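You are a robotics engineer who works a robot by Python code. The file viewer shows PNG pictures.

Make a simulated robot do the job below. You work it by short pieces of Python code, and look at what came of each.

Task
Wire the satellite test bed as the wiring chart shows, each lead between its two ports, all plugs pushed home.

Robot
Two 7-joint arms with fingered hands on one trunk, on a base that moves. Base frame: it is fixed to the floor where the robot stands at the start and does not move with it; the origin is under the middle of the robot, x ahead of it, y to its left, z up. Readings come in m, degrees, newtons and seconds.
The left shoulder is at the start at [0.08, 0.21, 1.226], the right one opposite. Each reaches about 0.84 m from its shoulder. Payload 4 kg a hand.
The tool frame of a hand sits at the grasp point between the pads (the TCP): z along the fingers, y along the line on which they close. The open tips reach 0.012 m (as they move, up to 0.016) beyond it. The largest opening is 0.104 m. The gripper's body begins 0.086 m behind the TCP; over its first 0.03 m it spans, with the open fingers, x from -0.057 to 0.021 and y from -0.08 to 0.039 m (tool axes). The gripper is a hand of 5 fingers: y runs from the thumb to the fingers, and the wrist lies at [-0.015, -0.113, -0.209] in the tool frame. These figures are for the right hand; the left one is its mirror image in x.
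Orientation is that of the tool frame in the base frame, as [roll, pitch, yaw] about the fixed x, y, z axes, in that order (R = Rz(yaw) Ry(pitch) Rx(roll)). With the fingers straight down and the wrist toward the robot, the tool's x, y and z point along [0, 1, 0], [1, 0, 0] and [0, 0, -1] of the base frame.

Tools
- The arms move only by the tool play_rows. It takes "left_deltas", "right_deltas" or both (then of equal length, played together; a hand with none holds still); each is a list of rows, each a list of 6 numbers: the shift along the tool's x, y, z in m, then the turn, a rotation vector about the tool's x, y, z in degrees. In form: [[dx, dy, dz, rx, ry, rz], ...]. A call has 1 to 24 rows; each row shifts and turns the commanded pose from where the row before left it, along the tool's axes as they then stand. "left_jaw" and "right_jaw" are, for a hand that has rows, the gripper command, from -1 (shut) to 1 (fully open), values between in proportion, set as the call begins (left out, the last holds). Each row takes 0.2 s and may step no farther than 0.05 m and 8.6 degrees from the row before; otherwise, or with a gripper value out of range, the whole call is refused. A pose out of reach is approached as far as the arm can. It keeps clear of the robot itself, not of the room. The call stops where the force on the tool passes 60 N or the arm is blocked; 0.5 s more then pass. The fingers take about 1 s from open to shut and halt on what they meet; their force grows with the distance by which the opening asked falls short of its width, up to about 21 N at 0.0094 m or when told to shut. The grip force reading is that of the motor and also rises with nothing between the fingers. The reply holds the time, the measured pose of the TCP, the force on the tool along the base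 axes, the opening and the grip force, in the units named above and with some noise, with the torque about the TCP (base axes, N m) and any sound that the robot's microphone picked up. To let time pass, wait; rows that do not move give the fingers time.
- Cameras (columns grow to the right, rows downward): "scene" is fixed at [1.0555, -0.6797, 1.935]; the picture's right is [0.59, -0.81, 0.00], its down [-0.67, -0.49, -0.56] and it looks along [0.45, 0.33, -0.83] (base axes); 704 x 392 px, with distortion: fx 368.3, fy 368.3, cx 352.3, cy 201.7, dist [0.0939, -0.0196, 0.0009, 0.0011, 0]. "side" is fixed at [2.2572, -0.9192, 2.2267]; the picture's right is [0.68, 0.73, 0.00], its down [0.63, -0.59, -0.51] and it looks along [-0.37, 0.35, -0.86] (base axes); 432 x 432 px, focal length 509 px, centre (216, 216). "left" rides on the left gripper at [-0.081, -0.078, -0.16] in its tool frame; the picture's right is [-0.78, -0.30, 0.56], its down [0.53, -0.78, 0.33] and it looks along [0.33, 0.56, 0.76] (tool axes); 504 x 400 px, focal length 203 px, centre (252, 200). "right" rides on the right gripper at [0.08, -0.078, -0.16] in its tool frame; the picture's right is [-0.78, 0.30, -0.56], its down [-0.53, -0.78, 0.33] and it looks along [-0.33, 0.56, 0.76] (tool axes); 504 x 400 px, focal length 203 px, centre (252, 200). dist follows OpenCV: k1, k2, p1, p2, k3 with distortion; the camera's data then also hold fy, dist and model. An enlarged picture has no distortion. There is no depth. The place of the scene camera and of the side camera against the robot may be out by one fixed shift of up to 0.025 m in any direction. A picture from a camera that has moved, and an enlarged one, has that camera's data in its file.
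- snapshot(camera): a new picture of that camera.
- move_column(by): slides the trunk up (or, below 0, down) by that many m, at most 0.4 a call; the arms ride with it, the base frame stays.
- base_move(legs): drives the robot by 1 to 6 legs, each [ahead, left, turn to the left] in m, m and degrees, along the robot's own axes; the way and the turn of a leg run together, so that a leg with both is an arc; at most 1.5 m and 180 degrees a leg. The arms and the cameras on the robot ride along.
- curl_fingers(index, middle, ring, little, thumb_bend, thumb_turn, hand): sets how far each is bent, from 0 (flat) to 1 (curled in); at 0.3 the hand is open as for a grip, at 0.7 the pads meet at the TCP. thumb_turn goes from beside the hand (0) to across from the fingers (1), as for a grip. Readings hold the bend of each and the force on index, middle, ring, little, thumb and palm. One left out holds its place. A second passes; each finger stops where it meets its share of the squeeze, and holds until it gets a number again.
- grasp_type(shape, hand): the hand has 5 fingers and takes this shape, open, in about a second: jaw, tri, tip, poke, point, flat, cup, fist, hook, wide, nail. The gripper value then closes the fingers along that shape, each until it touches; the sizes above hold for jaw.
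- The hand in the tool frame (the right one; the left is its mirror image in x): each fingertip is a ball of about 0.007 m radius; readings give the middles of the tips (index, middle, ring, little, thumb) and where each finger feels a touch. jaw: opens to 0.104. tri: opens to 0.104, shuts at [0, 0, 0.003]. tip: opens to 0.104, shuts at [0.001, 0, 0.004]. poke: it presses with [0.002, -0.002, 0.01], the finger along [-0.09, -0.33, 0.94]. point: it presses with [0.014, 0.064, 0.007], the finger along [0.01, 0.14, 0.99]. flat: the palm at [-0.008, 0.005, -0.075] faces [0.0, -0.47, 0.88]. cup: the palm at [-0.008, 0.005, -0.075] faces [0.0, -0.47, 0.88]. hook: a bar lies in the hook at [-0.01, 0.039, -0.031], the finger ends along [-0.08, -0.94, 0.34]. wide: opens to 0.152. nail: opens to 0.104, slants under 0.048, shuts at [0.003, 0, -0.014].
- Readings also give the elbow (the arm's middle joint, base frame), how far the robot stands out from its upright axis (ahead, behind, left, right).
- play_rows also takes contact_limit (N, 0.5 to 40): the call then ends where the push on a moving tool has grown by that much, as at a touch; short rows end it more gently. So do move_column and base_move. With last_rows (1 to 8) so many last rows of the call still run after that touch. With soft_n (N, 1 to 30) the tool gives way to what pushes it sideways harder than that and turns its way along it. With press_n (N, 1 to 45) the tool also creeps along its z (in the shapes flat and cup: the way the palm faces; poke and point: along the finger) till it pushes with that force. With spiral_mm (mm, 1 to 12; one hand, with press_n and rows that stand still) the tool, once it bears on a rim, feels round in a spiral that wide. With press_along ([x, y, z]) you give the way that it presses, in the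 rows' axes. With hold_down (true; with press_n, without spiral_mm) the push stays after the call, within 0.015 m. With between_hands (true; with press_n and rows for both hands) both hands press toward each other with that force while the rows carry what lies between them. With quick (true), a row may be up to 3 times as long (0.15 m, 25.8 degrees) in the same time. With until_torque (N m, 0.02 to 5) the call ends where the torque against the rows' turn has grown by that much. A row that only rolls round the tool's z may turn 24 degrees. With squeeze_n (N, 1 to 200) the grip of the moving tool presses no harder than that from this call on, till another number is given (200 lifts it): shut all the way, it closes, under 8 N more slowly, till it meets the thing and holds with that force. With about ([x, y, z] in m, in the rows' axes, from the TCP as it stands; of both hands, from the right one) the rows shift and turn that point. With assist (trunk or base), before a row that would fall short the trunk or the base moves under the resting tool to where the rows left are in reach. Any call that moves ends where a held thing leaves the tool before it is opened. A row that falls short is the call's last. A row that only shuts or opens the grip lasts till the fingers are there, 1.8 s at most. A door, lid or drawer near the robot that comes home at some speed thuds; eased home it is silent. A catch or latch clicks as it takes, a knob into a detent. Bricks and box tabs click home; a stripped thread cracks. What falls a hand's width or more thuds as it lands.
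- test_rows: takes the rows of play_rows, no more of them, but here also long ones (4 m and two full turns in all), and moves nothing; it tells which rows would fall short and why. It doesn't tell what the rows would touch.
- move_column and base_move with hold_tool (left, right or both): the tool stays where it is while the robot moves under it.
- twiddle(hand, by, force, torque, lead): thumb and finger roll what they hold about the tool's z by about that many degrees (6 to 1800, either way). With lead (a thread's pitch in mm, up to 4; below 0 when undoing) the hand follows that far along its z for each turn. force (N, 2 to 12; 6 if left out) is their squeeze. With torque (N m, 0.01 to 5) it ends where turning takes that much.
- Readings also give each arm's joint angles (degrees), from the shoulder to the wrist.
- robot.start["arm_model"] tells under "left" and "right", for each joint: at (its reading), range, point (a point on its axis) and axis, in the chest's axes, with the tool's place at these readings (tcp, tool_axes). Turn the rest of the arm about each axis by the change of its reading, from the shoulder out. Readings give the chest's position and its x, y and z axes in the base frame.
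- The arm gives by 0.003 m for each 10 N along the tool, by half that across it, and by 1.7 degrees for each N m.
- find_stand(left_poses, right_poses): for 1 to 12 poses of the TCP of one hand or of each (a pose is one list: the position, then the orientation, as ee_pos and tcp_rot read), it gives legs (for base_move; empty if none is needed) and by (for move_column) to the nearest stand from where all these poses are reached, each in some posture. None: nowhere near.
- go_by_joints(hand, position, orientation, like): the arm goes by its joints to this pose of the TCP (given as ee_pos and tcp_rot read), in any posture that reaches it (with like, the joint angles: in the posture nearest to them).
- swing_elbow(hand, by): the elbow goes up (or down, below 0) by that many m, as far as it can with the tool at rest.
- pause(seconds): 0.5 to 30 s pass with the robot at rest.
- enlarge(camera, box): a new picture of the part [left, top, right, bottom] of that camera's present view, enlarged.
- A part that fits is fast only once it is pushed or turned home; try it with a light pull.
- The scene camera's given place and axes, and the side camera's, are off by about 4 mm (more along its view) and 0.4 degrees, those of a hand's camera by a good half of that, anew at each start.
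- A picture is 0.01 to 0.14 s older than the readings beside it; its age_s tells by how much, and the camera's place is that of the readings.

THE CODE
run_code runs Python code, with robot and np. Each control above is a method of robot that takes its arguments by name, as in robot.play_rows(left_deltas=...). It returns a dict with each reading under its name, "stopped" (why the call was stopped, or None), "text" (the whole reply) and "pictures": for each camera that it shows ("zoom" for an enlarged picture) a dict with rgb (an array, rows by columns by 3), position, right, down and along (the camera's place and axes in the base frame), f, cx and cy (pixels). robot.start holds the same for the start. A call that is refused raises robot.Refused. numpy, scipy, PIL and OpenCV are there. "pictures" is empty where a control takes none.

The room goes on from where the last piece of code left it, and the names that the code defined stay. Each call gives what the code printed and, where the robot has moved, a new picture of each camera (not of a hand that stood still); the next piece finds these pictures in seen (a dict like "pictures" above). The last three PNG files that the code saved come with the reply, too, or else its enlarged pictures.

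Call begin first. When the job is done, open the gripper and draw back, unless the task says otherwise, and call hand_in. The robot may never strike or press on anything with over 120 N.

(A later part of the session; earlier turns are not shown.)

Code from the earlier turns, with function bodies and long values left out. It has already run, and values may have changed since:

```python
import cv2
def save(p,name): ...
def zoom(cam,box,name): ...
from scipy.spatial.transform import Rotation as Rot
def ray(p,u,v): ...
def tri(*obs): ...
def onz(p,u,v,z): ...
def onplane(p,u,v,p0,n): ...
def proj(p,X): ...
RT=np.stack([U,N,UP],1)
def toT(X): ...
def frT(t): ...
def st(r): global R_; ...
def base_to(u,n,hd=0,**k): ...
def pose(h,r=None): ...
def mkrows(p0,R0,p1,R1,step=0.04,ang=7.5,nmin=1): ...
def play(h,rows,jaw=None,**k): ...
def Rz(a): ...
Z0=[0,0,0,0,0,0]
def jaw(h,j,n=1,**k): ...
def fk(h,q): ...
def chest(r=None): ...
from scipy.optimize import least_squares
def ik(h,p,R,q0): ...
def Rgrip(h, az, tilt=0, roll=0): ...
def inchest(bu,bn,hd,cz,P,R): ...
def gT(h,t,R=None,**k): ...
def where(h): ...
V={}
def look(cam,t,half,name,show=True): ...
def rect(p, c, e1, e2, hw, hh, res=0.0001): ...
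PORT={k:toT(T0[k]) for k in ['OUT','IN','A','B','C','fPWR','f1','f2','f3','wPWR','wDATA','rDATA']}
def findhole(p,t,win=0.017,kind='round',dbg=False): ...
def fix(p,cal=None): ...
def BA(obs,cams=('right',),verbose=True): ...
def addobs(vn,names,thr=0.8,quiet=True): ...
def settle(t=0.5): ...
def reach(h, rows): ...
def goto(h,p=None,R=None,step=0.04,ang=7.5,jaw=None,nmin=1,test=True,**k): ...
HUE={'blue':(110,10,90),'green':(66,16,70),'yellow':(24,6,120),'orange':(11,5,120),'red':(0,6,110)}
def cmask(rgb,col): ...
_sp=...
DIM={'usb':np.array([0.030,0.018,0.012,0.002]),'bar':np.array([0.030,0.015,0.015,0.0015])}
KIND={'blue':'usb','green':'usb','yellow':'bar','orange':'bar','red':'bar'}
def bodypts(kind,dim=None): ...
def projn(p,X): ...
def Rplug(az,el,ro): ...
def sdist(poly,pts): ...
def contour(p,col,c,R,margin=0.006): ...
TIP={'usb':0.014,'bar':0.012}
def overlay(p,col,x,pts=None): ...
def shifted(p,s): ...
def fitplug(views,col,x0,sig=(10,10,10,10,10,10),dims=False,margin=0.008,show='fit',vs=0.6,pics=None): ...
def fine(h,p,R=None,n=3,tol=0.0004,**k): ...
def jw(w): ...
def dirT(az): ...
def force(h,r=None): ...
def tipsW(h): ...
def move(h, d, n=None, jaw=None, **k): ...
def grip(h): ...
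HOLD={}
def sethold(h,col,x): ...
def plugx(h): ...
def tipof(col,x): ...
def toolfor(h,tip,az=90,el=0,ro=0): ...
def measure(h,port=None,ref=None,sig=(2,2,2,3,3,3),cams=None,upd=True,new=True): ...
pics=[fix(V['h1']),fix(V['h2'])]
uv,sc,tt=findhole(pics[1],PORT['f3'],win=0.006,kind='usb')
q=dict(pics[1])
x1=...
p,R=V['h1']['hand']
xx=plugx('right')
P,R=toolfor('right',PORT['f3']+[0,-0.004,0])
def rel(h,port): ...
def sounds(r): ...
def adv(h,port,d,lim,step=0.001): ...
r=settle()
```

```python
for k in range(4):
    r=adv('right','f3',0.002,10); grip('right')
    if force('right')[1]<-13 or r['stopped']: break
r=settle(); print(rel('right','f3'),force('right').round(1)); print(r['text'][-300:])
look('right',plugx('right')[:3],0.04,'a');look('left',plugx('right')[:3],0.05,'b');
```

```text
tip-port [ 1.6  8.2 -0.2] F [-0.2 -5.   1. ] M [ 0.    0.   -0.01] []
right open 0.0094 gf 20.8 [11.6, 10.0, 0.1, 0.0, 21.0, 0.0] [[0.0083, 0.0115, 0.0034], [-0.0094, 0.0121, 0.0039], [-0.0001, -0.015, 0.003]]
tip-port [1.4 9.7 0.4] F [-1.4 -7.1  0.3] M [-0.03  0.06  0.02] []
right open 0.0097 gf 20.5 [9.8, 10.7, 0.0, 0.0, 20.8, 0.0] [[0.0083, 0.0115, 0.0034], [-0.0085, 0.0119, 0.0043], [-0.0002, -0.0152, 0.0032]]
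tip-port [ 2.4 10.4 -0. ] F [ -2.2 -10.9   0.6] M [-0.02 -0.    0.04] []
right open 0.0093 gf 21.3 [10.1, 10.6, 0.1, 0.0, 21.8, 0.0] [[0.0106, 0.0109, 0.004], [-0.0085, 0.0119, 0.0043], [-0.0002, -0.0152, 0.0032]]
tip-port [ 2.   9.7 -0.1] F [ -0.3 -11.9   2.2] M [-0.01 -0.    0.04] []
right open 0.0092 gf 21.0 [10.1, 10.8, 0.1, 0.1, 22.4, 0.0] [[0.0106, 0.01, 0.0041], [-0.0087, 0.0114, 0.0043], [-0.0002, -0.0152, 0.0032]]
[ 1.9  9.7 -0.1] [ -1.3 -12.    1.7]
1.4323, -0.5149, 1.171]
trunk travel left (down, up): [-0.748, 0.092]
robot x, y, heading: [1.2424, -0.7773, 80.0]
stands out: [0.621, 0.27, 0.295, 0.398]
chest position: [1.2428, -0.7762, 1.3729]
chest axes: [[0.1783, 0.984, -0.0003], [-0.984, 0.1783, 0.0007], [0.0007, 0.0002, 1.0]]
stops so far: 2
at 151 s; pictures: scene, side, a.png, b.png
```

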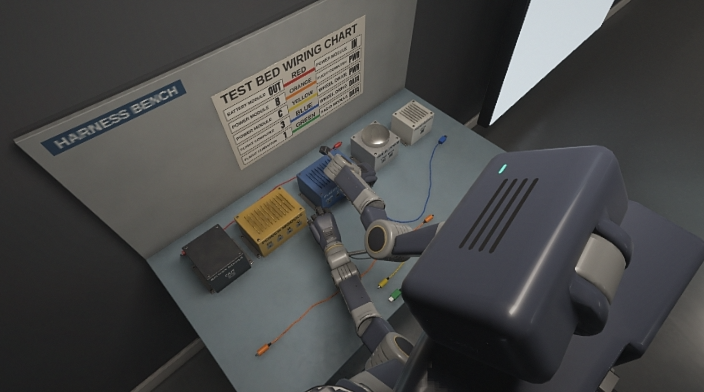

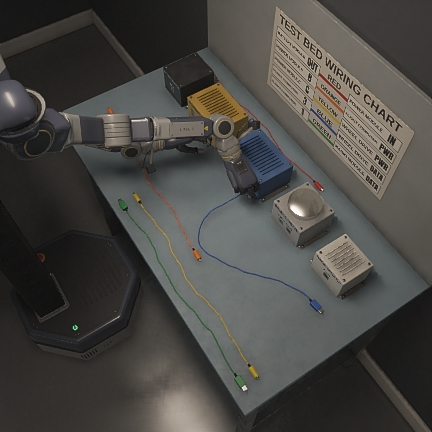

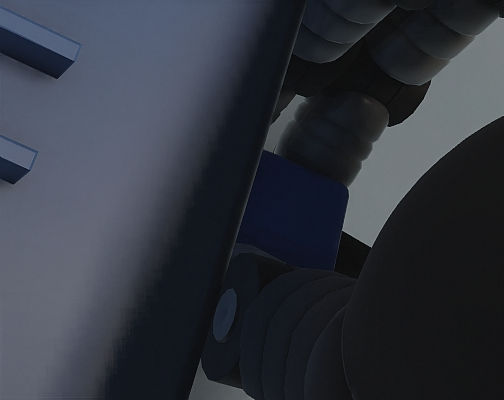

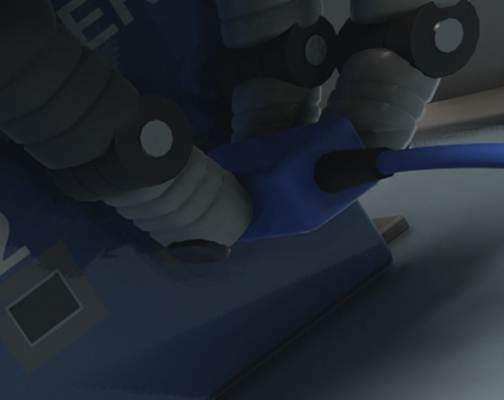

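```python
x=measure('right','f3','f2',upd=False,sig=(2,3,2,1,1,1))
for k in range(4):
    r=adv('right','f3',0.002,10); grip('right')
    if force('right')[1]<-20 or r['stopped']: break
r=settle(); print(rel('right','f3'),force('right').round(1))
x=measure('right','f3','f2',upd=False,sig=(2,3,2,1,1,1))
```

```text
hole f2 seen by left 0.77 [ 0.8 -0.   1.1]
fit blue [0.6483 0.3859 0.8894] [91.4  0.6 -1.8] sd [0.49 0.54 0.33 0.62 0.46 0.66] inl [0.47, 0.41] vs [ 0.4  1.2  0.1 -0.1] 
tip - port (mm) [0.8 9.7 0.1]
tip-port [ 1.  15.5 -0.4] F [ -1.2 -11.4   1.6] M [-0.03  0.03  0.04] ['heard: snap']
right open 0.0093 gf 21.2 [11.2, 10.1, 0.0, 0.0, 21.4, 0.0] [[0.0103, 0.011, 0.0042], [-0.0087, 0.0114, 0.0043], [-0.0001, -0.0158, 0.0023]]
tip-port [ 1.  15.7 -0.5] F [ -1.1 -13.    1.1] M [-0.    0.01  0.02] []
right open 0.0093 gf 21.5 [11.2, 9.9, 0.1, 0.0, 21.7, 0.1] [[0.0103, 0.011, 0.0042], [-0.0087, 0.0114, 0.0043], [-0.0001, -0.0158, 0.0023]]
tip-port [ 1.9 16.1  0.5] F [ -2.  -14.7   0.8] M [ 0.01  0.01 -0.03] []
right open 0.0093 gf 20.7 [11.9, 10.2, 0.1, 0.0, 21.9, 0.0] [[0.0093, 0.0113, 0.004], [-0.0087, 0.0114, 0.0043], [-0.002, -0.0159, 0.0036]]
tip-port [ 0.8 19.1  0. ] F [ -0.4 -15.4   2. ] M [-0.03 -0.01 -0.07] []
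right open 0.0093 gf 21.0 [12.6, 10.2, 0.0, 0.1, 21.3, 0.1] [[0.0072, 0.0115, 0.0038], [-0.0087, 0.0114, 0.0043], [-0.0039, -0.0161, 0.0026]]
[ 0.8 19.  -0. ] [ -0.  -15.6   2.6]
hole f2 seen by left 0.79 [0.7 0.  1.1]
fit blue [0.6476 0.3903 0.8894] [90.3  0.1 -2.1] sd [0.48 0.56 0.33 0.66 0.4  0.67] inl [0.45, 0.42] vs [ 0.5  1.1  0.1 -0.1] 
tip - port (mm) [ 0.7 14.1 -0.2]
at 155 s; pictures: scene, right, side, fit.png
```

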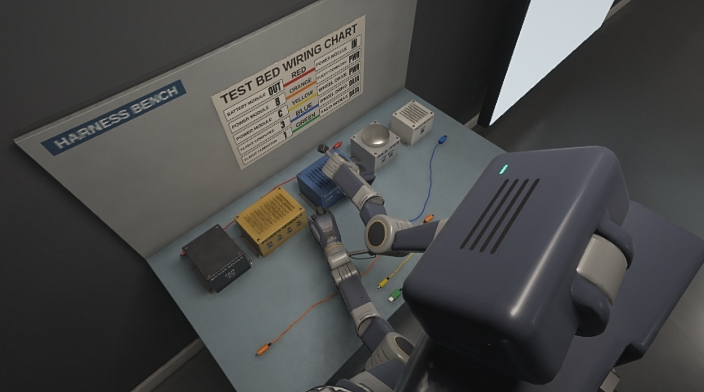

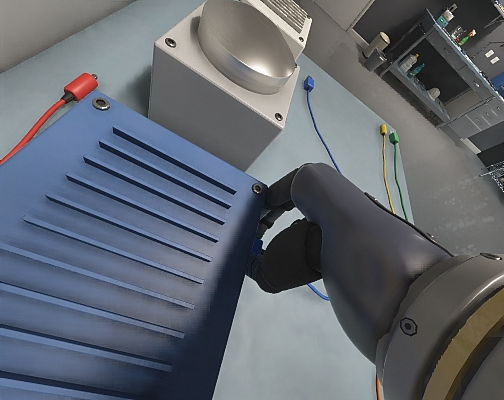

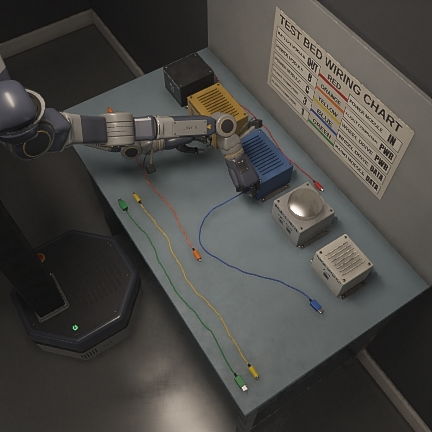

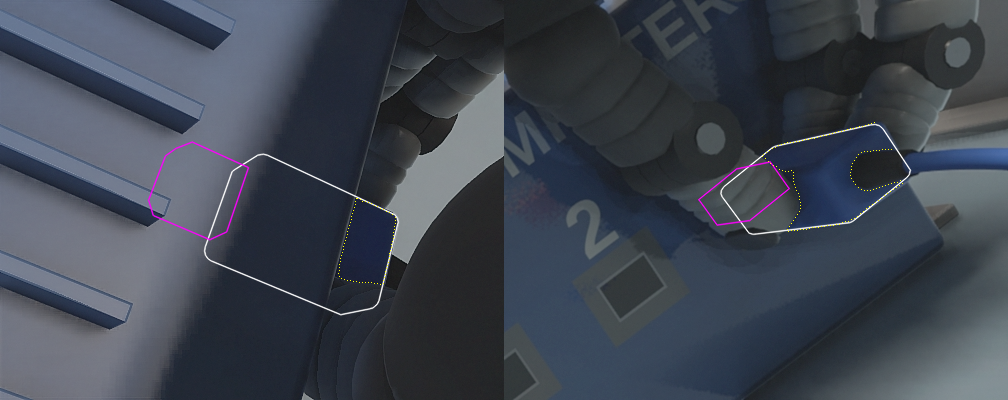

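```python
def meanF(h): 
    r=st(robot.play_rows(**{h+'_deltas':[Z0]*2})); return force(h)
def unload(h):
    for k in range(6):
        F=meanF(h); print('F',F.round(1),toT(pose(h)[0]))
        if F[1]>-3: break
        move(h,[0,max(-0.004,F[1]*0.0003),0],2)
unload('right')
jaw('right',jw(0.028),2); grip('right'); where('right')
move('right',[0,-0.004,0.02],4,contact_limit=5); move('right',[0,-0.03,0.06],3); where('right')
look('left',PORT['f3']+[0,-0.02,0],0.05,'b');
```

```text
F [ -0.7 -16.3   1.6] [0.649  0.392  0.8961]
F [ -1.2 -10.1  -0.1] [0.6488 0.3887 0.8951]
F [ 0.3 -3.7 -0.2] [0.6495 0.3882 0.8977]
F [-0.  -3.9 -0.6] [0.6496 0.3882 0.8977]
F [ 0.6 -2.5 -1.4] [0.6495 0.3879 0.8978]
right open 0.0269 gf 0.1 [0.3, 0.1, 0.0, 0.1, 0.0, 0.1] [[0.0091, 0.0204, 0.0041], [-0.0075, 0.0214, 0.0032], [0.0002, -0.022, 0.0024]]
right T [0.6511 0.3891 0.8973] q [-13.8, 49.4, 53.5, 36.1, -76.9, -64.7, 93.2] elbow [0.447 0.072 1.169] F [-0.1 -0.7 -0.4] open 0.0269
right T [0.6469 0.3534 0.9754] q [-26.3, 46.8, 58.4, 63.2, -70.8, -74.0, 76.1] elbow [0.403 0.043 1.161] F [0.1 0.1 0.1] open 0.0268
at 164 s; pictures: scene, right, side, b.png
```

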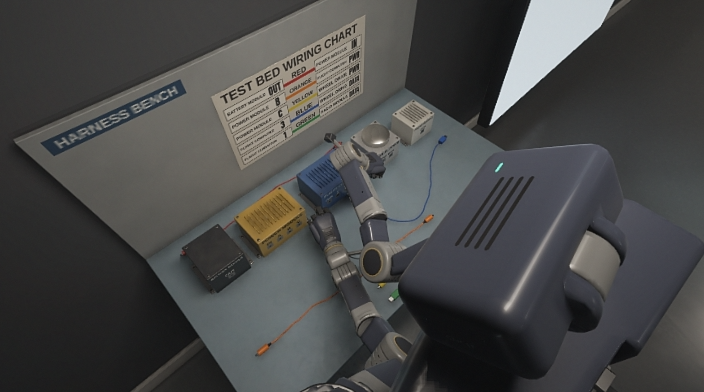

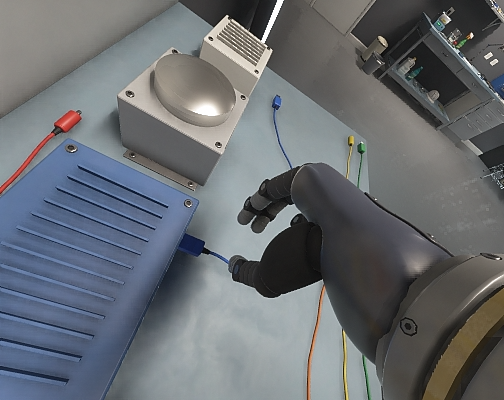

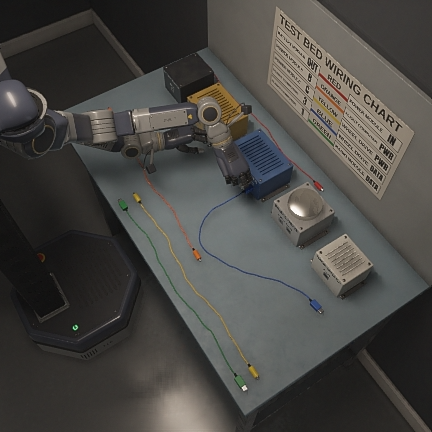

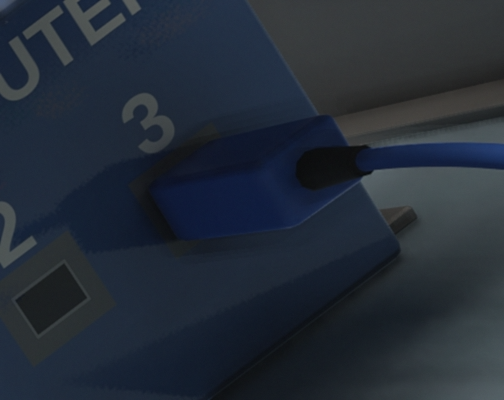

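```python
def baseT(): x,y,h=R_['robot x, y, heading']; return toT([x,y,0])
def park(h):
    b=baseT(); s=1 if h=='right' else -1; t=toT(pose(h)[0])
    if t[2]<1.0: goto(h,frT([t[0],min(t[1],0.32),1.02]),None)
    gT(h,[b[0]+s*0.30,0.22,1.06],Rgrip(h,90+s*75,0,15))
park('left'); park('right'); where('left'); where('right')
r=base_to(0.86,-0.21); where('left'); where('right')
gT('left',[0.69,0.15,0.96],Rgrip('left',0,4,0)); settle(); where('left')
look('left',[0.742,0.141,0.858],0.05,'or_1')
gT('left',[0.68,0.20,0.92],Rgrip('left',10,20,20)); settle(); where('left')
look('left',[0.742,0.141,0.858],0.05,'or_2');
```

```text
off by 0.0063 0.2
left T [0.0046 0.2155 1.0636] q [52.8, -8.4, -31.8, 125.0, 2.3, -66.1, -8.1] elbow [ 0.132 -0.181  1.08 ] F [ 0.4 -0.1 -0.3] open 0.0215
right T [0.6055 0.2229 1.0585] q [-53.9, -15.6, 62.9, 123.3, 3.2, -64.4, 14.1] elbow [ 0.574 -0.204  1.086] F [ 0.1 -0.3 -0.4] open 0.0268
base [ 0.8603 -0.2034] 0.8799999999999955 None
left T [0.5614 0.2213 1.064 ] q [52.8, -8.4, -31.8, 125.1, 2.4, -66.1, -8.1] elbow [ 0.698 -0.171  1.076] F [ 0.2 -1.   0.3] open 0.0215
right T [1.1638 0.2367 1.0578] q [-54.0, -15.6, 63.3, 123.1, 4.0, -64.3, 13.3] elbow [ 1.136 -0.187  1.088] F [-0.5  0.1  0.6] open 0.0268
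left T [0.6894 0.1468 0.9608] q [38.8, -26.4, -28.2, 120.9, 1.7, -62.1, -16.5] elbow [ 0.738 -0.253  1.114] F [-0.1 -0.4 -0.6] open 0.0215
left T [0.6802 0.2056 0.919 ] q [26.1, -25.2, -8.6, 101.8, 47.6, -30.0, -39.5] elbow [ 0.717 -0.263  1.11 ] F [0. 0. 0.] open 0.0215
at 180 s; pictures: scene, right, left, side, or_1.png, or_2.png
```

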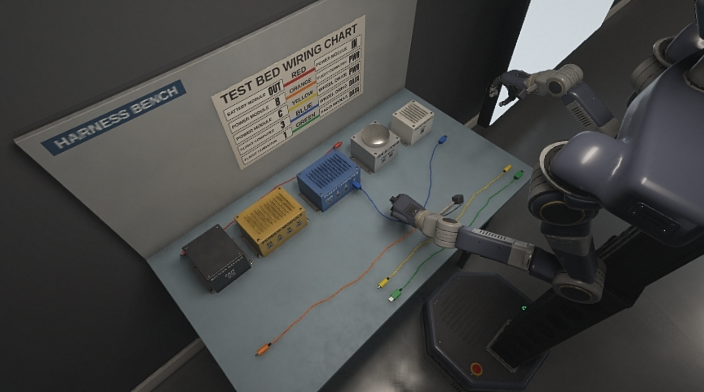

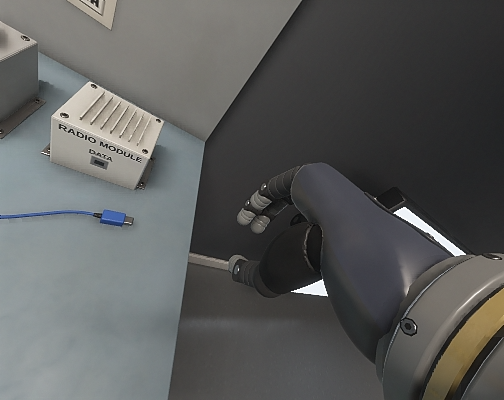

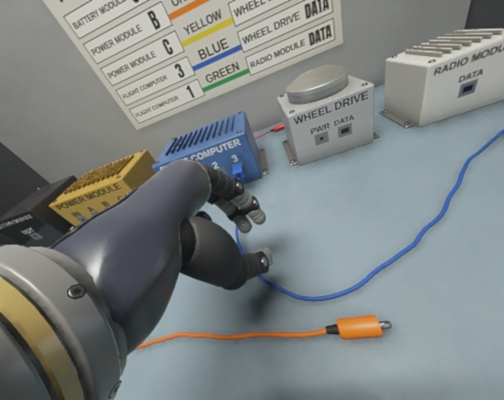

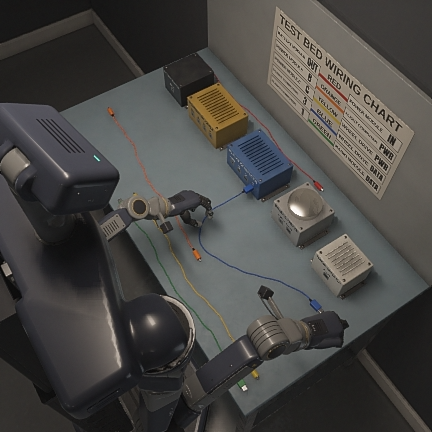

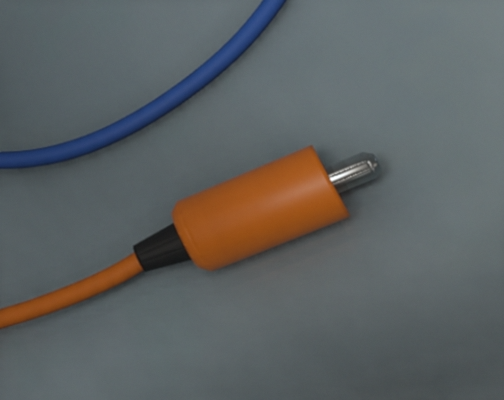

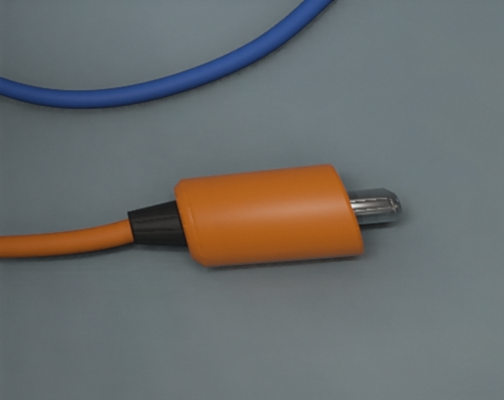

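```python
def bodypts(kind,dim=None):
    L,W,H,r=DIM[kind] if dim is None else dim
    if kind=='usb': return np.sign(_sp+1e-9)*np.array([L/2-r,W/2-r,H/2-r])+_sp*r
    a=np.arange(0,6.283,np.pi/18); out=[np.stack([np.full_like(a,L/2),W/2*np.cos(a),W/2*np.sin(a)],1)]
    for b in np.linspace(0,np.pi/2,4):
        rr=W/2-r+r*np.cos(b); out.append(np.stack([np.full_like(a,-(L/2-r+r*np.sin(b))),rr*np.cos(a),rr*np.sin(a)],1))
    return np.vstack(out)
DIM['bar']=np.array([0.030,0.015,0.015,0.0025])
x=fitplug(['or_1','or_2'],'orange',[0.742,0.141,0.858,0,0,0],sig=(10,10,1,15,1,0.1),dims=True,margin=0.012)
x=fitplug(['or_1','or_2'],'orange',x,sig=(10,10,1,15,1,0.1),dims=True,margin=0.004)
for k in ['wPWR','wDATA']:
    p=fix(look('left',PORT[k],0.04,'w_'+k,show=False)); print(k,PORT[k],findhole(p,PORT[k],kind='round' if k=='wPWR' else 'usb'))
p=fix(look('right',PORT['rDATA'],0.04,'w_r',show=False)); print(PORT['rDATA'],findhole(p,PORT['rDATA'],kind='usb'))
```

```text
fit orange [0.7426 0.1385 0.8584] [-3.2  0.   0. ] sd [0.41 0.45 0.95 0.27 0.72 0.1 ] inl [0.97, 0.98] vs [ 0.8 -0.4 -0.9  0.2] ('dim', array([30.28, 14.5 , 15.  ,  2.77]))
fit orange [0.7426 0.1385 0.8587] [-3.2  0.1  0. ] sd [0.41 0.45 0.95 0.27 0.72 0.1 ] inl [0.97, 0.98] vs [ 0.8 -0.4 -0.9  0.2] ('dim', array([30.23, 14.47, 15.  ,  2.76]))
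wPWR [0.7965 0.404  0.889 ] (array([253.9798, 185.8517]), np.float32(0.96630085), array([0.7952, 0.404 , 0.8892]))
wDATA [0.8334 0.404  0.889 ] (array([262.0022, 180.9864]), np.float32(0.9437392), array([0.833 , 0.404 , 0.8892]))
[1.0086 0.404  0.889 ] (array([229.406 , 220.0947]), np.float32(0.9566514), array([1.0101, 0.404 , 0.8891]))
at 180 s; pictures: fit.png
```

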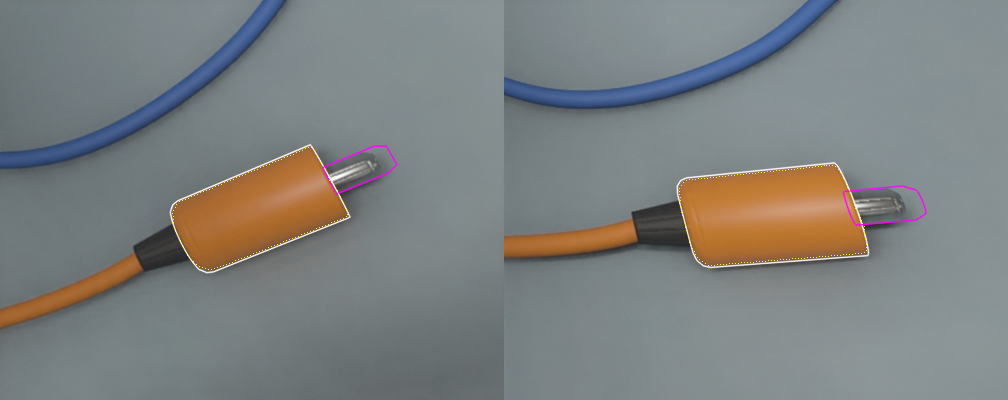

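```python
DIM['bar']=np.array([0.030,0.0143,0.0143,0.0027]); TIP['bar']=0.0095
PORT['wPWR']=np.array([0.7952,0.404,0.8892]);PORT['wDATA']=np.array([0.8332,0.404,0.8892]);PORT['rDATA']=np.array([1.010,0.404,0.8892])
def fine(h,p,R=None,n=3,tol=0.0008,step=0.02,**k):
    goto(h,p,R,step=step,**k)
    for _ in range(n-1):
        p1,R1=pose(h)
        if np.linalg.norm(p1-p)<tol: break
        goto(h,p1+0.6*(p-p1),R,test=False,**k)
def hover(h,col,x,tilt=4,back=0.0025,op=0.034,roll=0):
    Rg=Rgrip(h,x[3],tilt,roll); g=x[:3]-back*dirT(x[3]); g[2]=0.888
    gT(h,g+[0,0,0.03],Rg,jaw=jw(op)); fine(h,frT(g),Rg); where(h)
    look(h,x[:3],0.05,'g1',show=False)
    x2=fitplug(['g1'],col,np.r_[x[:2],0.857,x[3],0,0],sig=(10,10,0.3,15,0.5,0.3),margin=0.008)
    return x2
def pick(h,col,x,tilt=4,back=0.0025,lift=0.03,roll=0):
    Rg=Rgrip(h,x[3],tilt,roll); g=x[:3]-back*dirT(x[3]); g[2]=0.872
    fine(h,frT(g),Rg,contact_limit=4); where(h)
    g[2]=0.854; r=goto(h,frT(g),Rg,step=0.001,contact_limit=2.5); where(h); print(r[h+'_finger forces'])
    t=toT(pose(h)[0])
    if t[2]>0.867: print('touched high'); return
    move(h,[0,0,0.0005],1)
    jaw(h,-1,1,squeeze_n=6); grip(h)
    jaw(h,-1,3,squeeze_n=200); grip(h); where(h)
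    sethold(h,col,np.r_[x[:2],0.857,x[3],0,0])
    move(h,[0,0,lift],5); where(h); grip(h)
    measure(h,cams=[h],sig=(2,2,1.5,5,4,0.5 if KIND[col]=='bar' else 4))
x=hover('left','orange',x)
pick('left','orange',x)
```

```text
left T [0.7401 0.1381 0.8884] q [32.4, -29.9, -29.0, 107.9, -2.5, -45.5, -12.8] elbow [ 0.736 -0.271  1.123] F [ 0.6 -0.5 -0.7] open 0.0324
fit orange [0.7429 0.1376 0.8572] [-4.1  0.1  0. ] sd [0.62 0.58 0.28 0.43 0.49 0.3 ] inl [0.78] vs [0.5 0.3] 
left T [0.7409 0.1393 0.8714] q [31.7, -29.0, -27.9, 104.4, -0.8, -42.6, -13.7] elbow [ 0.733 -0.271  1.119] F [ 0.4 -0.  -0.1] open 0.0324
STOP: stopped in row 13 (left hand): the force on the tool changed by as much as was asked; the commanded pose now lies on the row's line, as far along as the tool got
  off by 0.0082 0.4
left T [0.7409 0.138  0.8622] q [31.0, -28.5, -27.0, 102.6, 0.1, -41.0, -14.6] elbow [ 0.734 -0.271  1.119] F [-1.  -0.1  2.4] open 0.0336
[0.0, 2.6, 0.0, 0.0, 0.0, 0.0]
left open 0.0081 gf 6.2 [3.9, 1.6, 0.1, 0.0, 5.3, 0.0] [[-0.0086, 0.0098, 0.0049], [0.0092, 0.0115, 0.0038], [0.0006, -0.0158, 0.0028]]
left open 0.0055 gf 21.1 [11.2, 9.5, 0.0, 0.0, 20.6, 0.1] [[-0.01, 0.0084, 0.0047], [0.0068, 0.0097, 0.0026], [0.0001, -0.0144, 0.0023]]
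left T [0.7406 0.1378 0.8626] q [31.0, -28.4, -27.0, 102.7, 0.3, -41.3, -14.6] elbow [ 0.734 -0.271  1.119] F [-0.3 -1.5  1.4] open 0.0055
in hand [-1.9069  0.0081  5.7471] [179.9  -4.  179.7]
left T [0.7408 0.1381 0.8901] q [31.0, -29.1, -28.1, 108.1, -1.3, -46.2, -13.3] elbow [ 0.733 -0.274  1.118] F [-0.2  0.3 -0.4] open 0.0051
left open 0.0051 gf 21.1 [11.5, 9.4, 0.1, 0.0, 20.0, 0.1] [[-0.01, 0.0084, 0.0047], [0.0068, 0.0097, 0.0026], [0.0001, -0.0144, 0.0023]]
fit orange [0.744  0.1358 0.887 ] [-21.4  -7.6  -0. ] sd [0.85 0.84 1.09 1.24 3.64 0.5 ] inl [0.16] vs [0.1 0.1] 
in hand [-3.0782 -2.0696  3.2631] [-162.5  -11.4  178.5]
at 192 s; pictures: scene, left, side, fit.png
```

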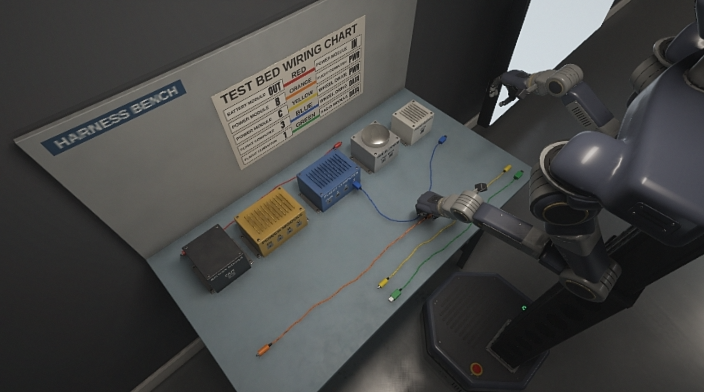

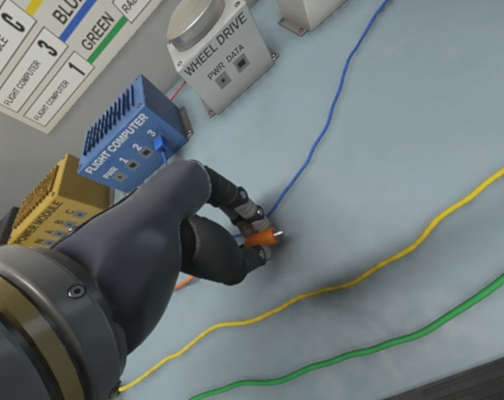

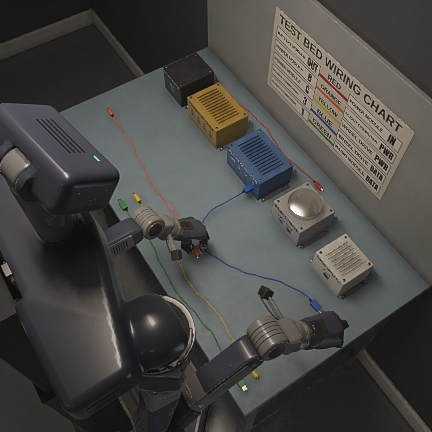

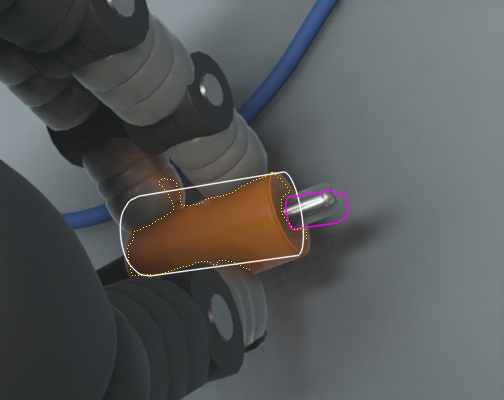

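```python
hsv=cv2.cvtColor(cv2.GaussianBlur(V['m_left']['rgb'],(0,0),1.5),cv2.COLOR_RGB2HSV); print([hsv[v,u].tolist() for u,v in [(220,240),(140,255),(295,240),(280,185),(170,190),(270,255),(240,235)]])
HUE['orange']=(11,5,150)
def fitplug(views,col,x0,sig=(10,10,10,10,10,10),dims=False,margin=0.008,show='fit',vs=0.6,pics=None,tips=None,sched=(0.6,0.3,0.12)):
    ps=pics or [fix(V[v]) for v in views]; kind=KIND[col]; x0=np.array(x0,float); S=np.array([1e-3]*3+[1]*3)
    cs=[contour(p,col,frT(x0[:3]),Rplug(*x0[3:]),margin) for p in ps]
    nv=len(ps); nd=6+2*nv; y=np.zeros(nd); B=bodypts(kind)
    def res(y,s):
        x=x0+y[:6]*S; Rp=Rplug(*x[3:]); X=frT(x[:3])+B@Rp.T; r=[]
        for j,(p,(pts,sc)) in enumerate(zip(ps,cs)):
            q=shifted(p,y[6+2*j:8+2*j]); d=(sdist(projn(q,X),pts)+0.5)/sc*1000
            if s is None: r.append(d); continue
            ss=np.where(d<0,s,0.7+2*s); e=np.where(d<0,-s*np.sqrt((d/s)**2/(1+(d/s)**2)),ss*np.sqrt(np.log1p((d/ss)**2)))
            r.append(e/0.12*np.sqrt(30/len(d)))
            if tips and tips[j] is not None: r.append((proj(q,frT(tipof(col,x))-0.002*Rp[:,0])-np.array(tips[j]))/sc*1000/0.2)
        if s is None: return r
        return np.concatenate(r+[y[:6]/np.array(sig),y[6:nd]/vs])
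    def jac(y,s): return np.stack([(res(y+e*0.02,s)-res(y-e*0.02,s))/0.04 for e in np.eye(len(y))],1)
    for s in sched: o=least_squares(res,y,jac=jac,args=(s,),x_scale=1,max_nfev=25); y=o.x
    x=x0+y[:6]*S; sd=np.sqrt(np.diag(np.linalg.inv(o.jac.T@o.jac)))
    print('fit',col,x[:3].round(4),x[3:].round(1),'sd',sd[:6].round(2),'inl',[round(float((abs(d)<0.3).mean()),2) for d in res(y,None)],'vs',y[6:nd].round(1))
    if show: save(np.hstack([overlay(shifted(p,y[6+2*j:8+2*j]),col,x,c[0]) for j,(p,c) in enumerate(zip(ps,cs))]),show+'.png')
    return x
sethold('left','orange',np.array([0.7429,0.136,0.885,-4.1,0,0]))
x=measure('left',cams=['left'],sig=(2,2,1.5,5,4,0.5),new=False)
```

```text
[[12, 208, 97], [10, 171, 58], [11, 133, 69], [11, 133, 71], [10, 138, 72], [12, 188, 91], [12, 213, 110]]
in hand [-1.8474 -1.9974  5.2312] [179.9  -4.  179.7]
fit orange [0.7441 0.1342 0.8857] [-14.1  -1.5   0. ] sd [0.88 0.84 1.05 1.56 3.61 0.5 ] inl [0.24] vs [-0.1 -0. ]
in hand [-3.1907 -3.7337  4.6139] [-170.    -5.4  179. ]
at 192 s; pictures: fit.png
```

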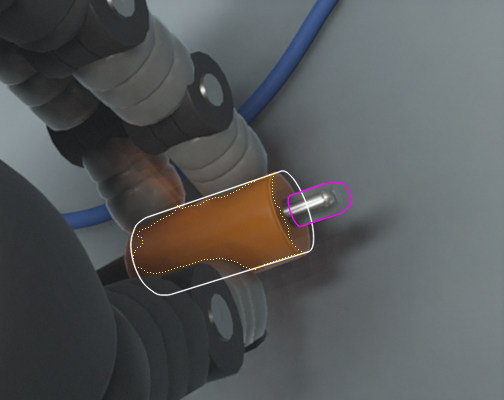

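```python
HUE['orange']=(11,5,122)
gT('left',[0.70,0.15,0.95],Rgrip('left',10,4,0),step=0.02,ang=5)
gT('left',[0.535,0.28,0.95],Rgrip('left',80,6,0),step=0.02,ang=5); where('left'); grip('left')
P,R=toolfor('left',PORT['fPWR']+[0,-0.03,0.0],90,0,0); fine('left',P,R); where('left'); print(RT.T@R)
gT('right',[0.92,0.27,1.0],Rgrip('right',190,0,30),jaw=-0.7)
gT('right',[0.77,0.345,0.94],Rgrip('right',205,0,45)); settle(); where('right')
x=measure('left','fPWR',sig=(3,3,3,6,6,0.5))
save(V['m_left'],'a.png');save(V['m_right'],'b.png')
```

```text
left T [0.5351 0.2831 0.9509] q [38.9, 22.3, -50.0, 85.1, -19.9, -93.3, 89.0] elbow [ 0.58  -0.062  1.088] F [ 0.6 -0.1  0.7] open 0.0042
left open 0.0042 gf 20.9 [12.5, 8.1, 0.0, 0.0, 19.3, 0.1] [[-0.01, 0.0084, 0.0047], [0.0083, 0.0098, 0.0042], [-0.0008, -0.0133, 0.0026]]
left T [0.5302 0.3436 0.8925] q [18.2, 39.4, -40.4, 48.1, -11.3, -90.5, 114.8] elbow [0.587 0.034 1.133] F [ 0.3 -1.  -0.1] open 0.0042
[[ 0.1712 -0.9851 -0.0171]
 [-0.9805 -0.1721  0.0948]
 [-0.0963  0.0005 -0.9954]]
right T [0.7663 0.3423 0.9405] q [-43.0, 10.9, 9.0, 62.7, -131.6, -13.2, 132.2] elbow [ 1.047 -0.098  1.074] F [ 0.9  0.1 -0.1] open 0.0157
hole fPWR seen by right 0.94 [ 0.2 -0.  -1.5]
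fit orange [0.5325 0.3457 0.8876] [95.7  1.9 -0.3] sd [0.55 0.43 0.36 1.62 1.03 0.5 ] inl [0.19, 0.57] vs [-2.   0.6 -0.   0. ]
in hand [-1.0393 -3.1355  4.761 ] [-175.8   -3.4  179.6]
tip - port (mm) [ -3.1 -33.5  -1.8]
at 205 s; pictures: scene, right, left, side, fit.png, a.png, b.png
```

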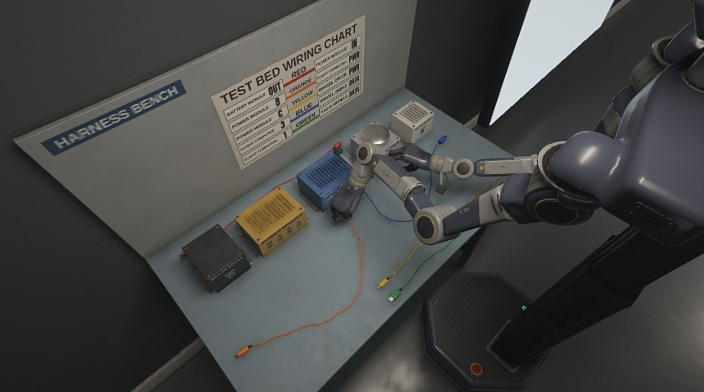

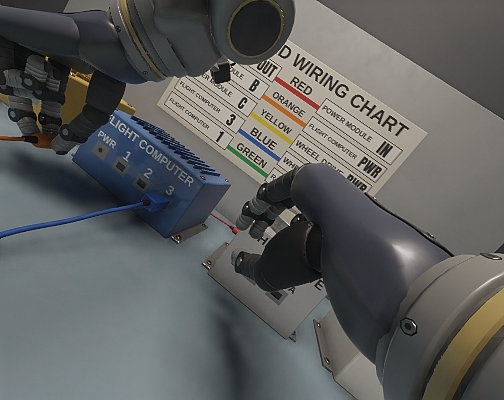

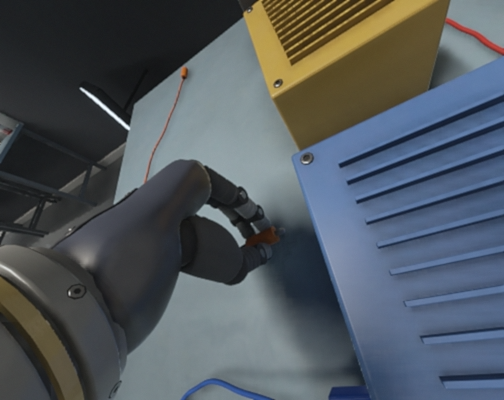

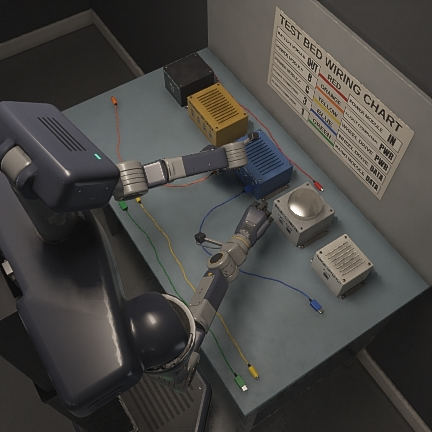

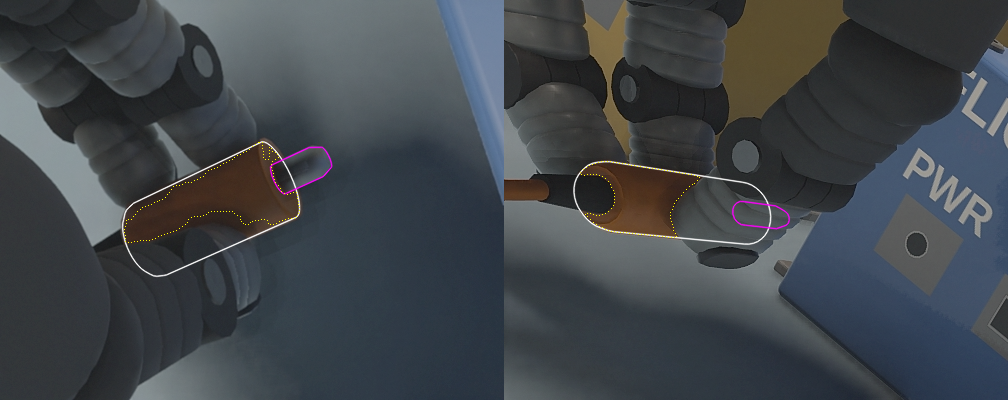

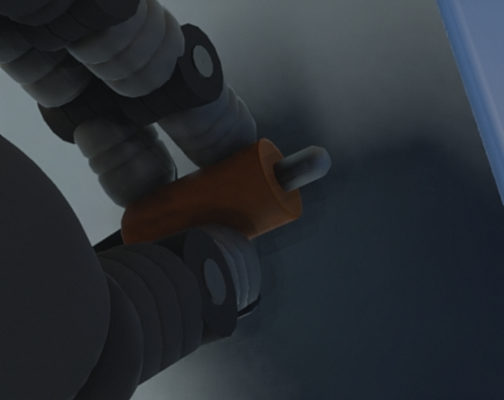

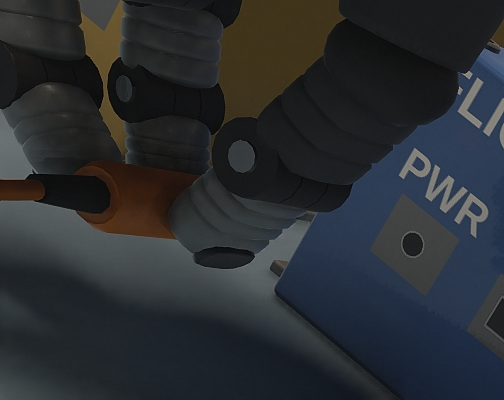

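```python
def align(h,port,gap,**k):
    P,R=toolfor(h,PORT[port]+[0,-gap,0],90,0,0 if KIND[HOLD[h][0]]=='usb' else k.get('ro',plugx(h)[5])); fine(h,P,R,step=0.01); print('aligned',rel(h,port),plugx(h)[3:].round(1))
def feed(h,port,upto=3.0):
    # closed loop on the readings until the tip is in the mouth
    for k in range(14):
        e=rel(h,port)
        if e[1]>=upto-0.5: return True
        dn=min(3.0,max(1.5,upto-e[1])); g=0.5 if e[1]<-1.5 else 0
        r=move(h,[-g*e[0]*1e-3,dn*1e-3,-g*e[2]*1e-3],3,contact_limit=4); F=force(h)
        print(' feed',rel(h,port),'F',F.round(1),sounds(r))
        if r['stopped'] or F[1]<-5: return False
def home(h,port,fmax=17,nmax=12):
    snapped=False
    for k in range(nmax):
        F=force(h); lat=np.where(abs(F)>2.5,F,0)*0.00012
        r=move(h,[lat[0],0.002,lat[2]],2); F=force(h); s=sounds(r)
        print(' home',rel(h,port),'F',F.round(1),s,r[h+'_opening'])
        if s: snapped=True; break
        if F[1]<-fmax or r['stopped'] or rel(h,port)[1]>TIP[KIND[HOLD[h][0]]]*1000+5: break
    return snapped
align('left','fPWR',0.018)
x=measure('left','fPWR',sig=(2,2,2,3,3,0.5))
align('left','fPWR',0.010)
print(feed('left','fPWR',4))
look('right',plugx('left')[:3],0.05,'b');
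```

```text
aligned [  1.8 -18.7  -0.4] [90.1 -0.2 -0.6]
hole fPWR seen by right 0.7 [ 0.4  0.  -1.5]
fit orange [0.5351 0.3599 0.8897] [90.5 -0.5 -0.6] sd [0.56 0.47 0.37 1.93 1.05 0.5 ] inl [0.06, 0.57] vs [-1.   0.3 -0.   0. ]
in hand [-0.535  -3.1475  4.8953] [-176.2   -3.7  179.6]
tip - port (mm) [  1.7 -19.1  -0.7]
aligned [-0.9 -9.9  0.3] [90.1 -0.1 -0.5]
 feed [-0.2 -8.4  0.2] F [ 0.8 -0.2 -0.9] []
 feed [-0.6 -3.5 -0.1] F [-0.7 -0.  -0.1] []
STOP: stopped in row 3 (left hand): the held thing left the tool; the commanded pose is now the measured one
 feed [ 1.7 -0.6  0.7] F [-0.8  0.2 -1. ] []
False
at 212 s; pictures: scene, left, side, fit.png, b.png
```

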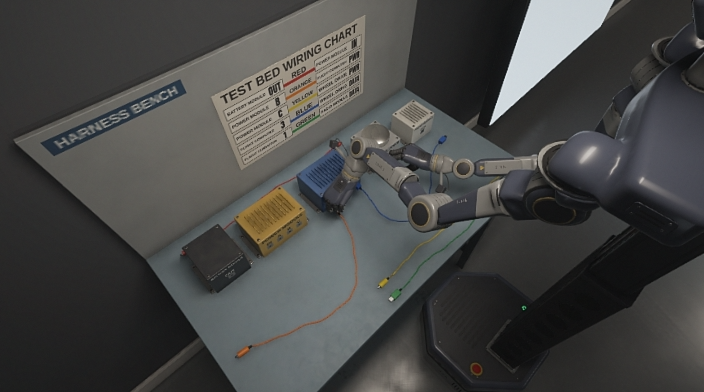

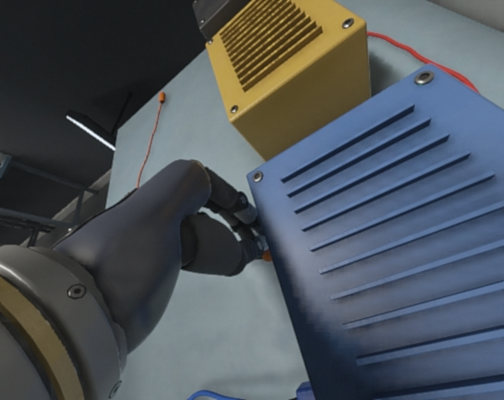

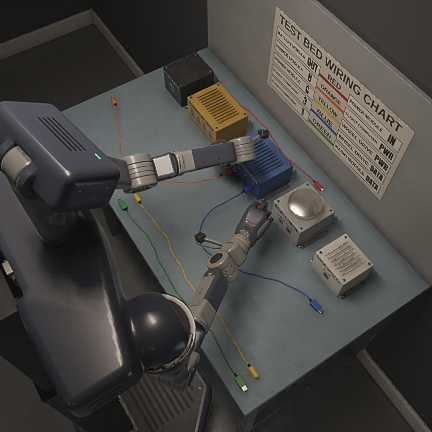

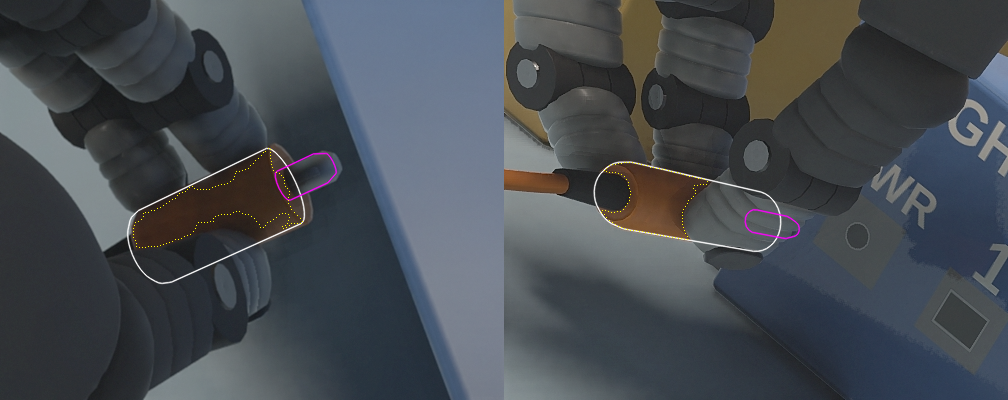

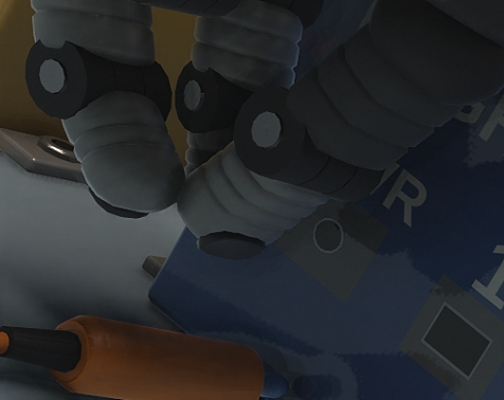

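```python
move('left',[0,-0.045,0.03],3,jaw=jw(0.03)); where('left')
gT('left',[0.535,0.33,0.92],Rgrip('left',90,15,0)); 
look('left',[0.535,0.37,0.857],0.05,'a'); look('right',[0.535,0.37,0.857],0.06,'b')
x=fitplug(['a','b'],'orange',[0.535,0.37,0.857,90,0,0],sig=(15,15,1,25,1,0.1),margin=0.02,sched=(3,1.5,0.6,0.3,0.12))
x=fitplug(['a','b'],'orange',x,sig=(15,15,1,25,1,0.1),margin=0.004)
```

```text
left T [0.5311 0.3299 0.9275] q [23.0, 35.8, -41.4, 61.0, -13.6, -95.8, 105.0] elbow [0.578 0.014 1.121] F [ 0.3 -0.7  0.1] open 0.0302
fit orange [0.5412 0.3781 0.8584] [81.  -0.3 -0. ] sd [0.43 0.44 0.41 0.24 0.4  0.1 ] inl [0.99, 0.67] vs [-0.9  1.3  1.2 -0.9]
fit orange [0.5412 0.378  0.8587] [81.  -0.3 -0. ] sd [0.43 0.44 0.42 0.25 0.4  0.1 ] inl [0.99, 0.65] vs [-1.   1.2  1.3 -1.1]
at 214 s; pictures: scene, left, side, a.png, b.png, fit.png
```

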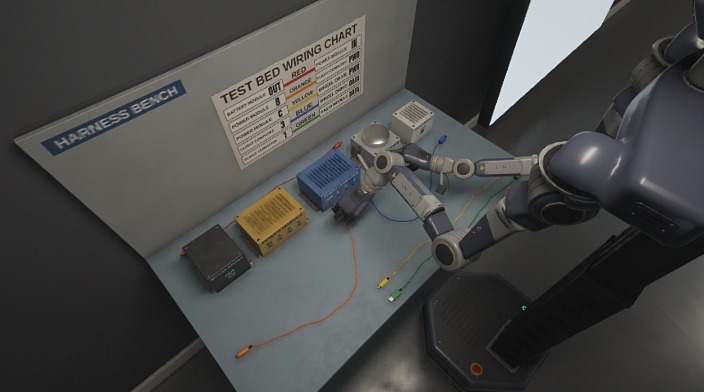

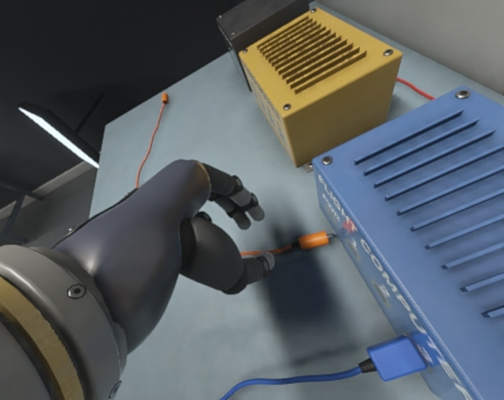

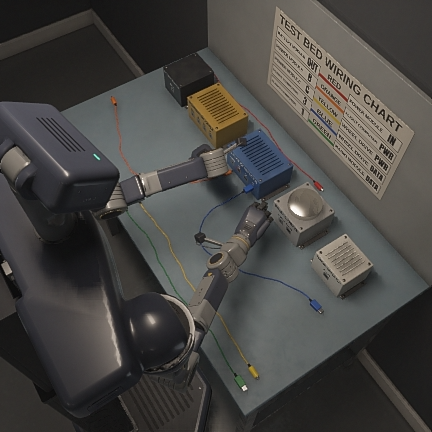

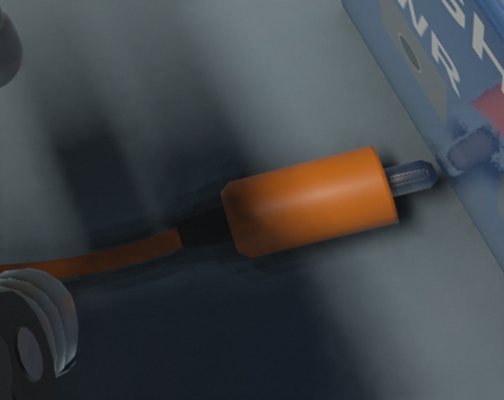

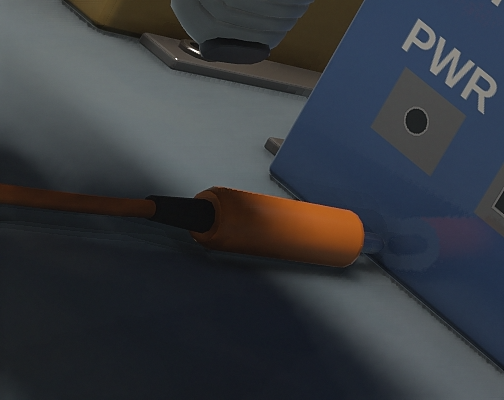

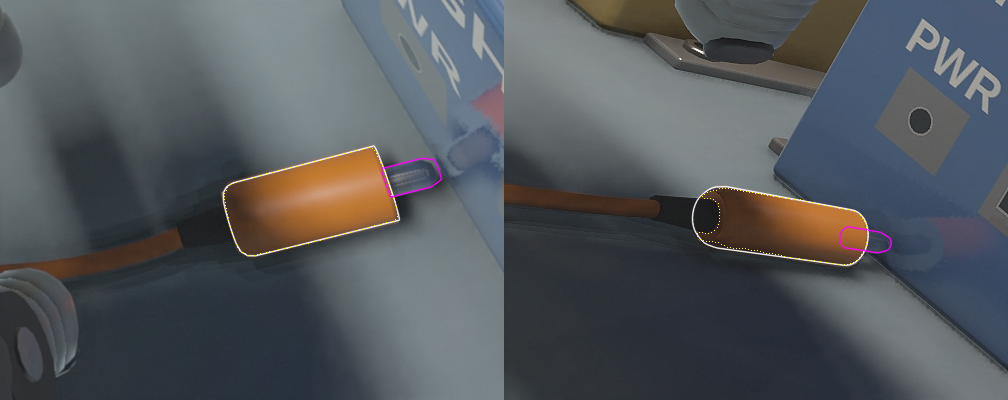

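```python
def pick(h,col,x,tilt=3,back=0.0025,lift=0.03,roll=4,op=0.027,sq=6,press=0.001):
    Rg=Rgrip(h,x[3],tilt,roll); g=x[:3]-back*dirT(x[3]); g[2]=0.876
    fine(h,frT(g),Rg,contact_limit=4,jaw=jw(op)); where(h)
    if R_['stopped']: return False
    g[2]=0.854; r=goto(h,frT(g),Rg,step=0.001,contact_limit=2.5); where(h); print(r[h+'_finger forces'])
    t=toT(pose(h)[0])
    if t[2]>0.866: print('touched high'); return False
    if press: move(h,[0,0,-press],1); print(force(h).round(1),R_[h+'_finger forces'])
    jaw(h,-1,1,squeeze_n=sq); jaw(h,-1,2); grip(h); where(h); print(R_.get(h+'_touch'))
    sethold(h,col,np.r_[x[:2],0.858,x[3],0,0])
    if lift: move(h,[0,0,lift],5); where(h); grip(h); print(R_.get(h+'_touch'))
    return True
gT('left',[0.541,0.365,0.895],Rgrip('left',81,3,4),contact_limit=4)
ok=pick('left','orange',x,lift=0)
look('right',[0.54,0.37,0.86],0.05,'b');
```

```text
left T [0.5414 0.3761 0.8759] q [15.3, 40.4, -43.5, 42.0, -14.6, -79.0, 104.3] elbow [0.59  0.043 1.136] F [-0.5  1.1  0. ] open 0.0266
STOP: stopped in row 15 (left hand): the force on the tool changed by as much as was asked; the commanded pose now lies on the row's line, as far along as the tool got
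  off by 0.01 0.2
left T [0.541  0.3775 0.8638] q [14.2, 40.8, -43.2, 38.7, -14.5, -76.6, 105.4] elbow [0.595 0.045 1.136] F [ 0.2 -0.1  1.1] open 0.0266
[0.0, 0.1, 0.0, 0.0, 0.3, 0.0]
[ 0.4 -0.2  1.5] [0.0, 0.1, 0.1, 0.1, 2.0, 0.0]
left open 0.0103 gf 5.8 [2.5, 3.1, 0.0, 0.1, 5.5, 0.0] [[-0.0093, 0.0133, 0.0036], [0.0098, 0.0126, 0.0041], [0.0, -0.0126, 0.0027]]
left T [0.5412 0.3764 0.8636] q [14.0, 40.8, -43.2, 38.6, -14.6, -76.6, 105.6] elbow [0.595 0.045 1.136] F [0.1 0.4 1.8] open 0.0103
[[-0.0078, 0.0071, 0.0057], [0.0088, 0.0081, 0.0049], None, None, [0.0004, -0.0078, 0.0043]]
in hand [-1.2701 -0.1595  5.6797] [-179.8   -3.1  176. ]
at 225 s; pictures: scene, left, side, b.png
```

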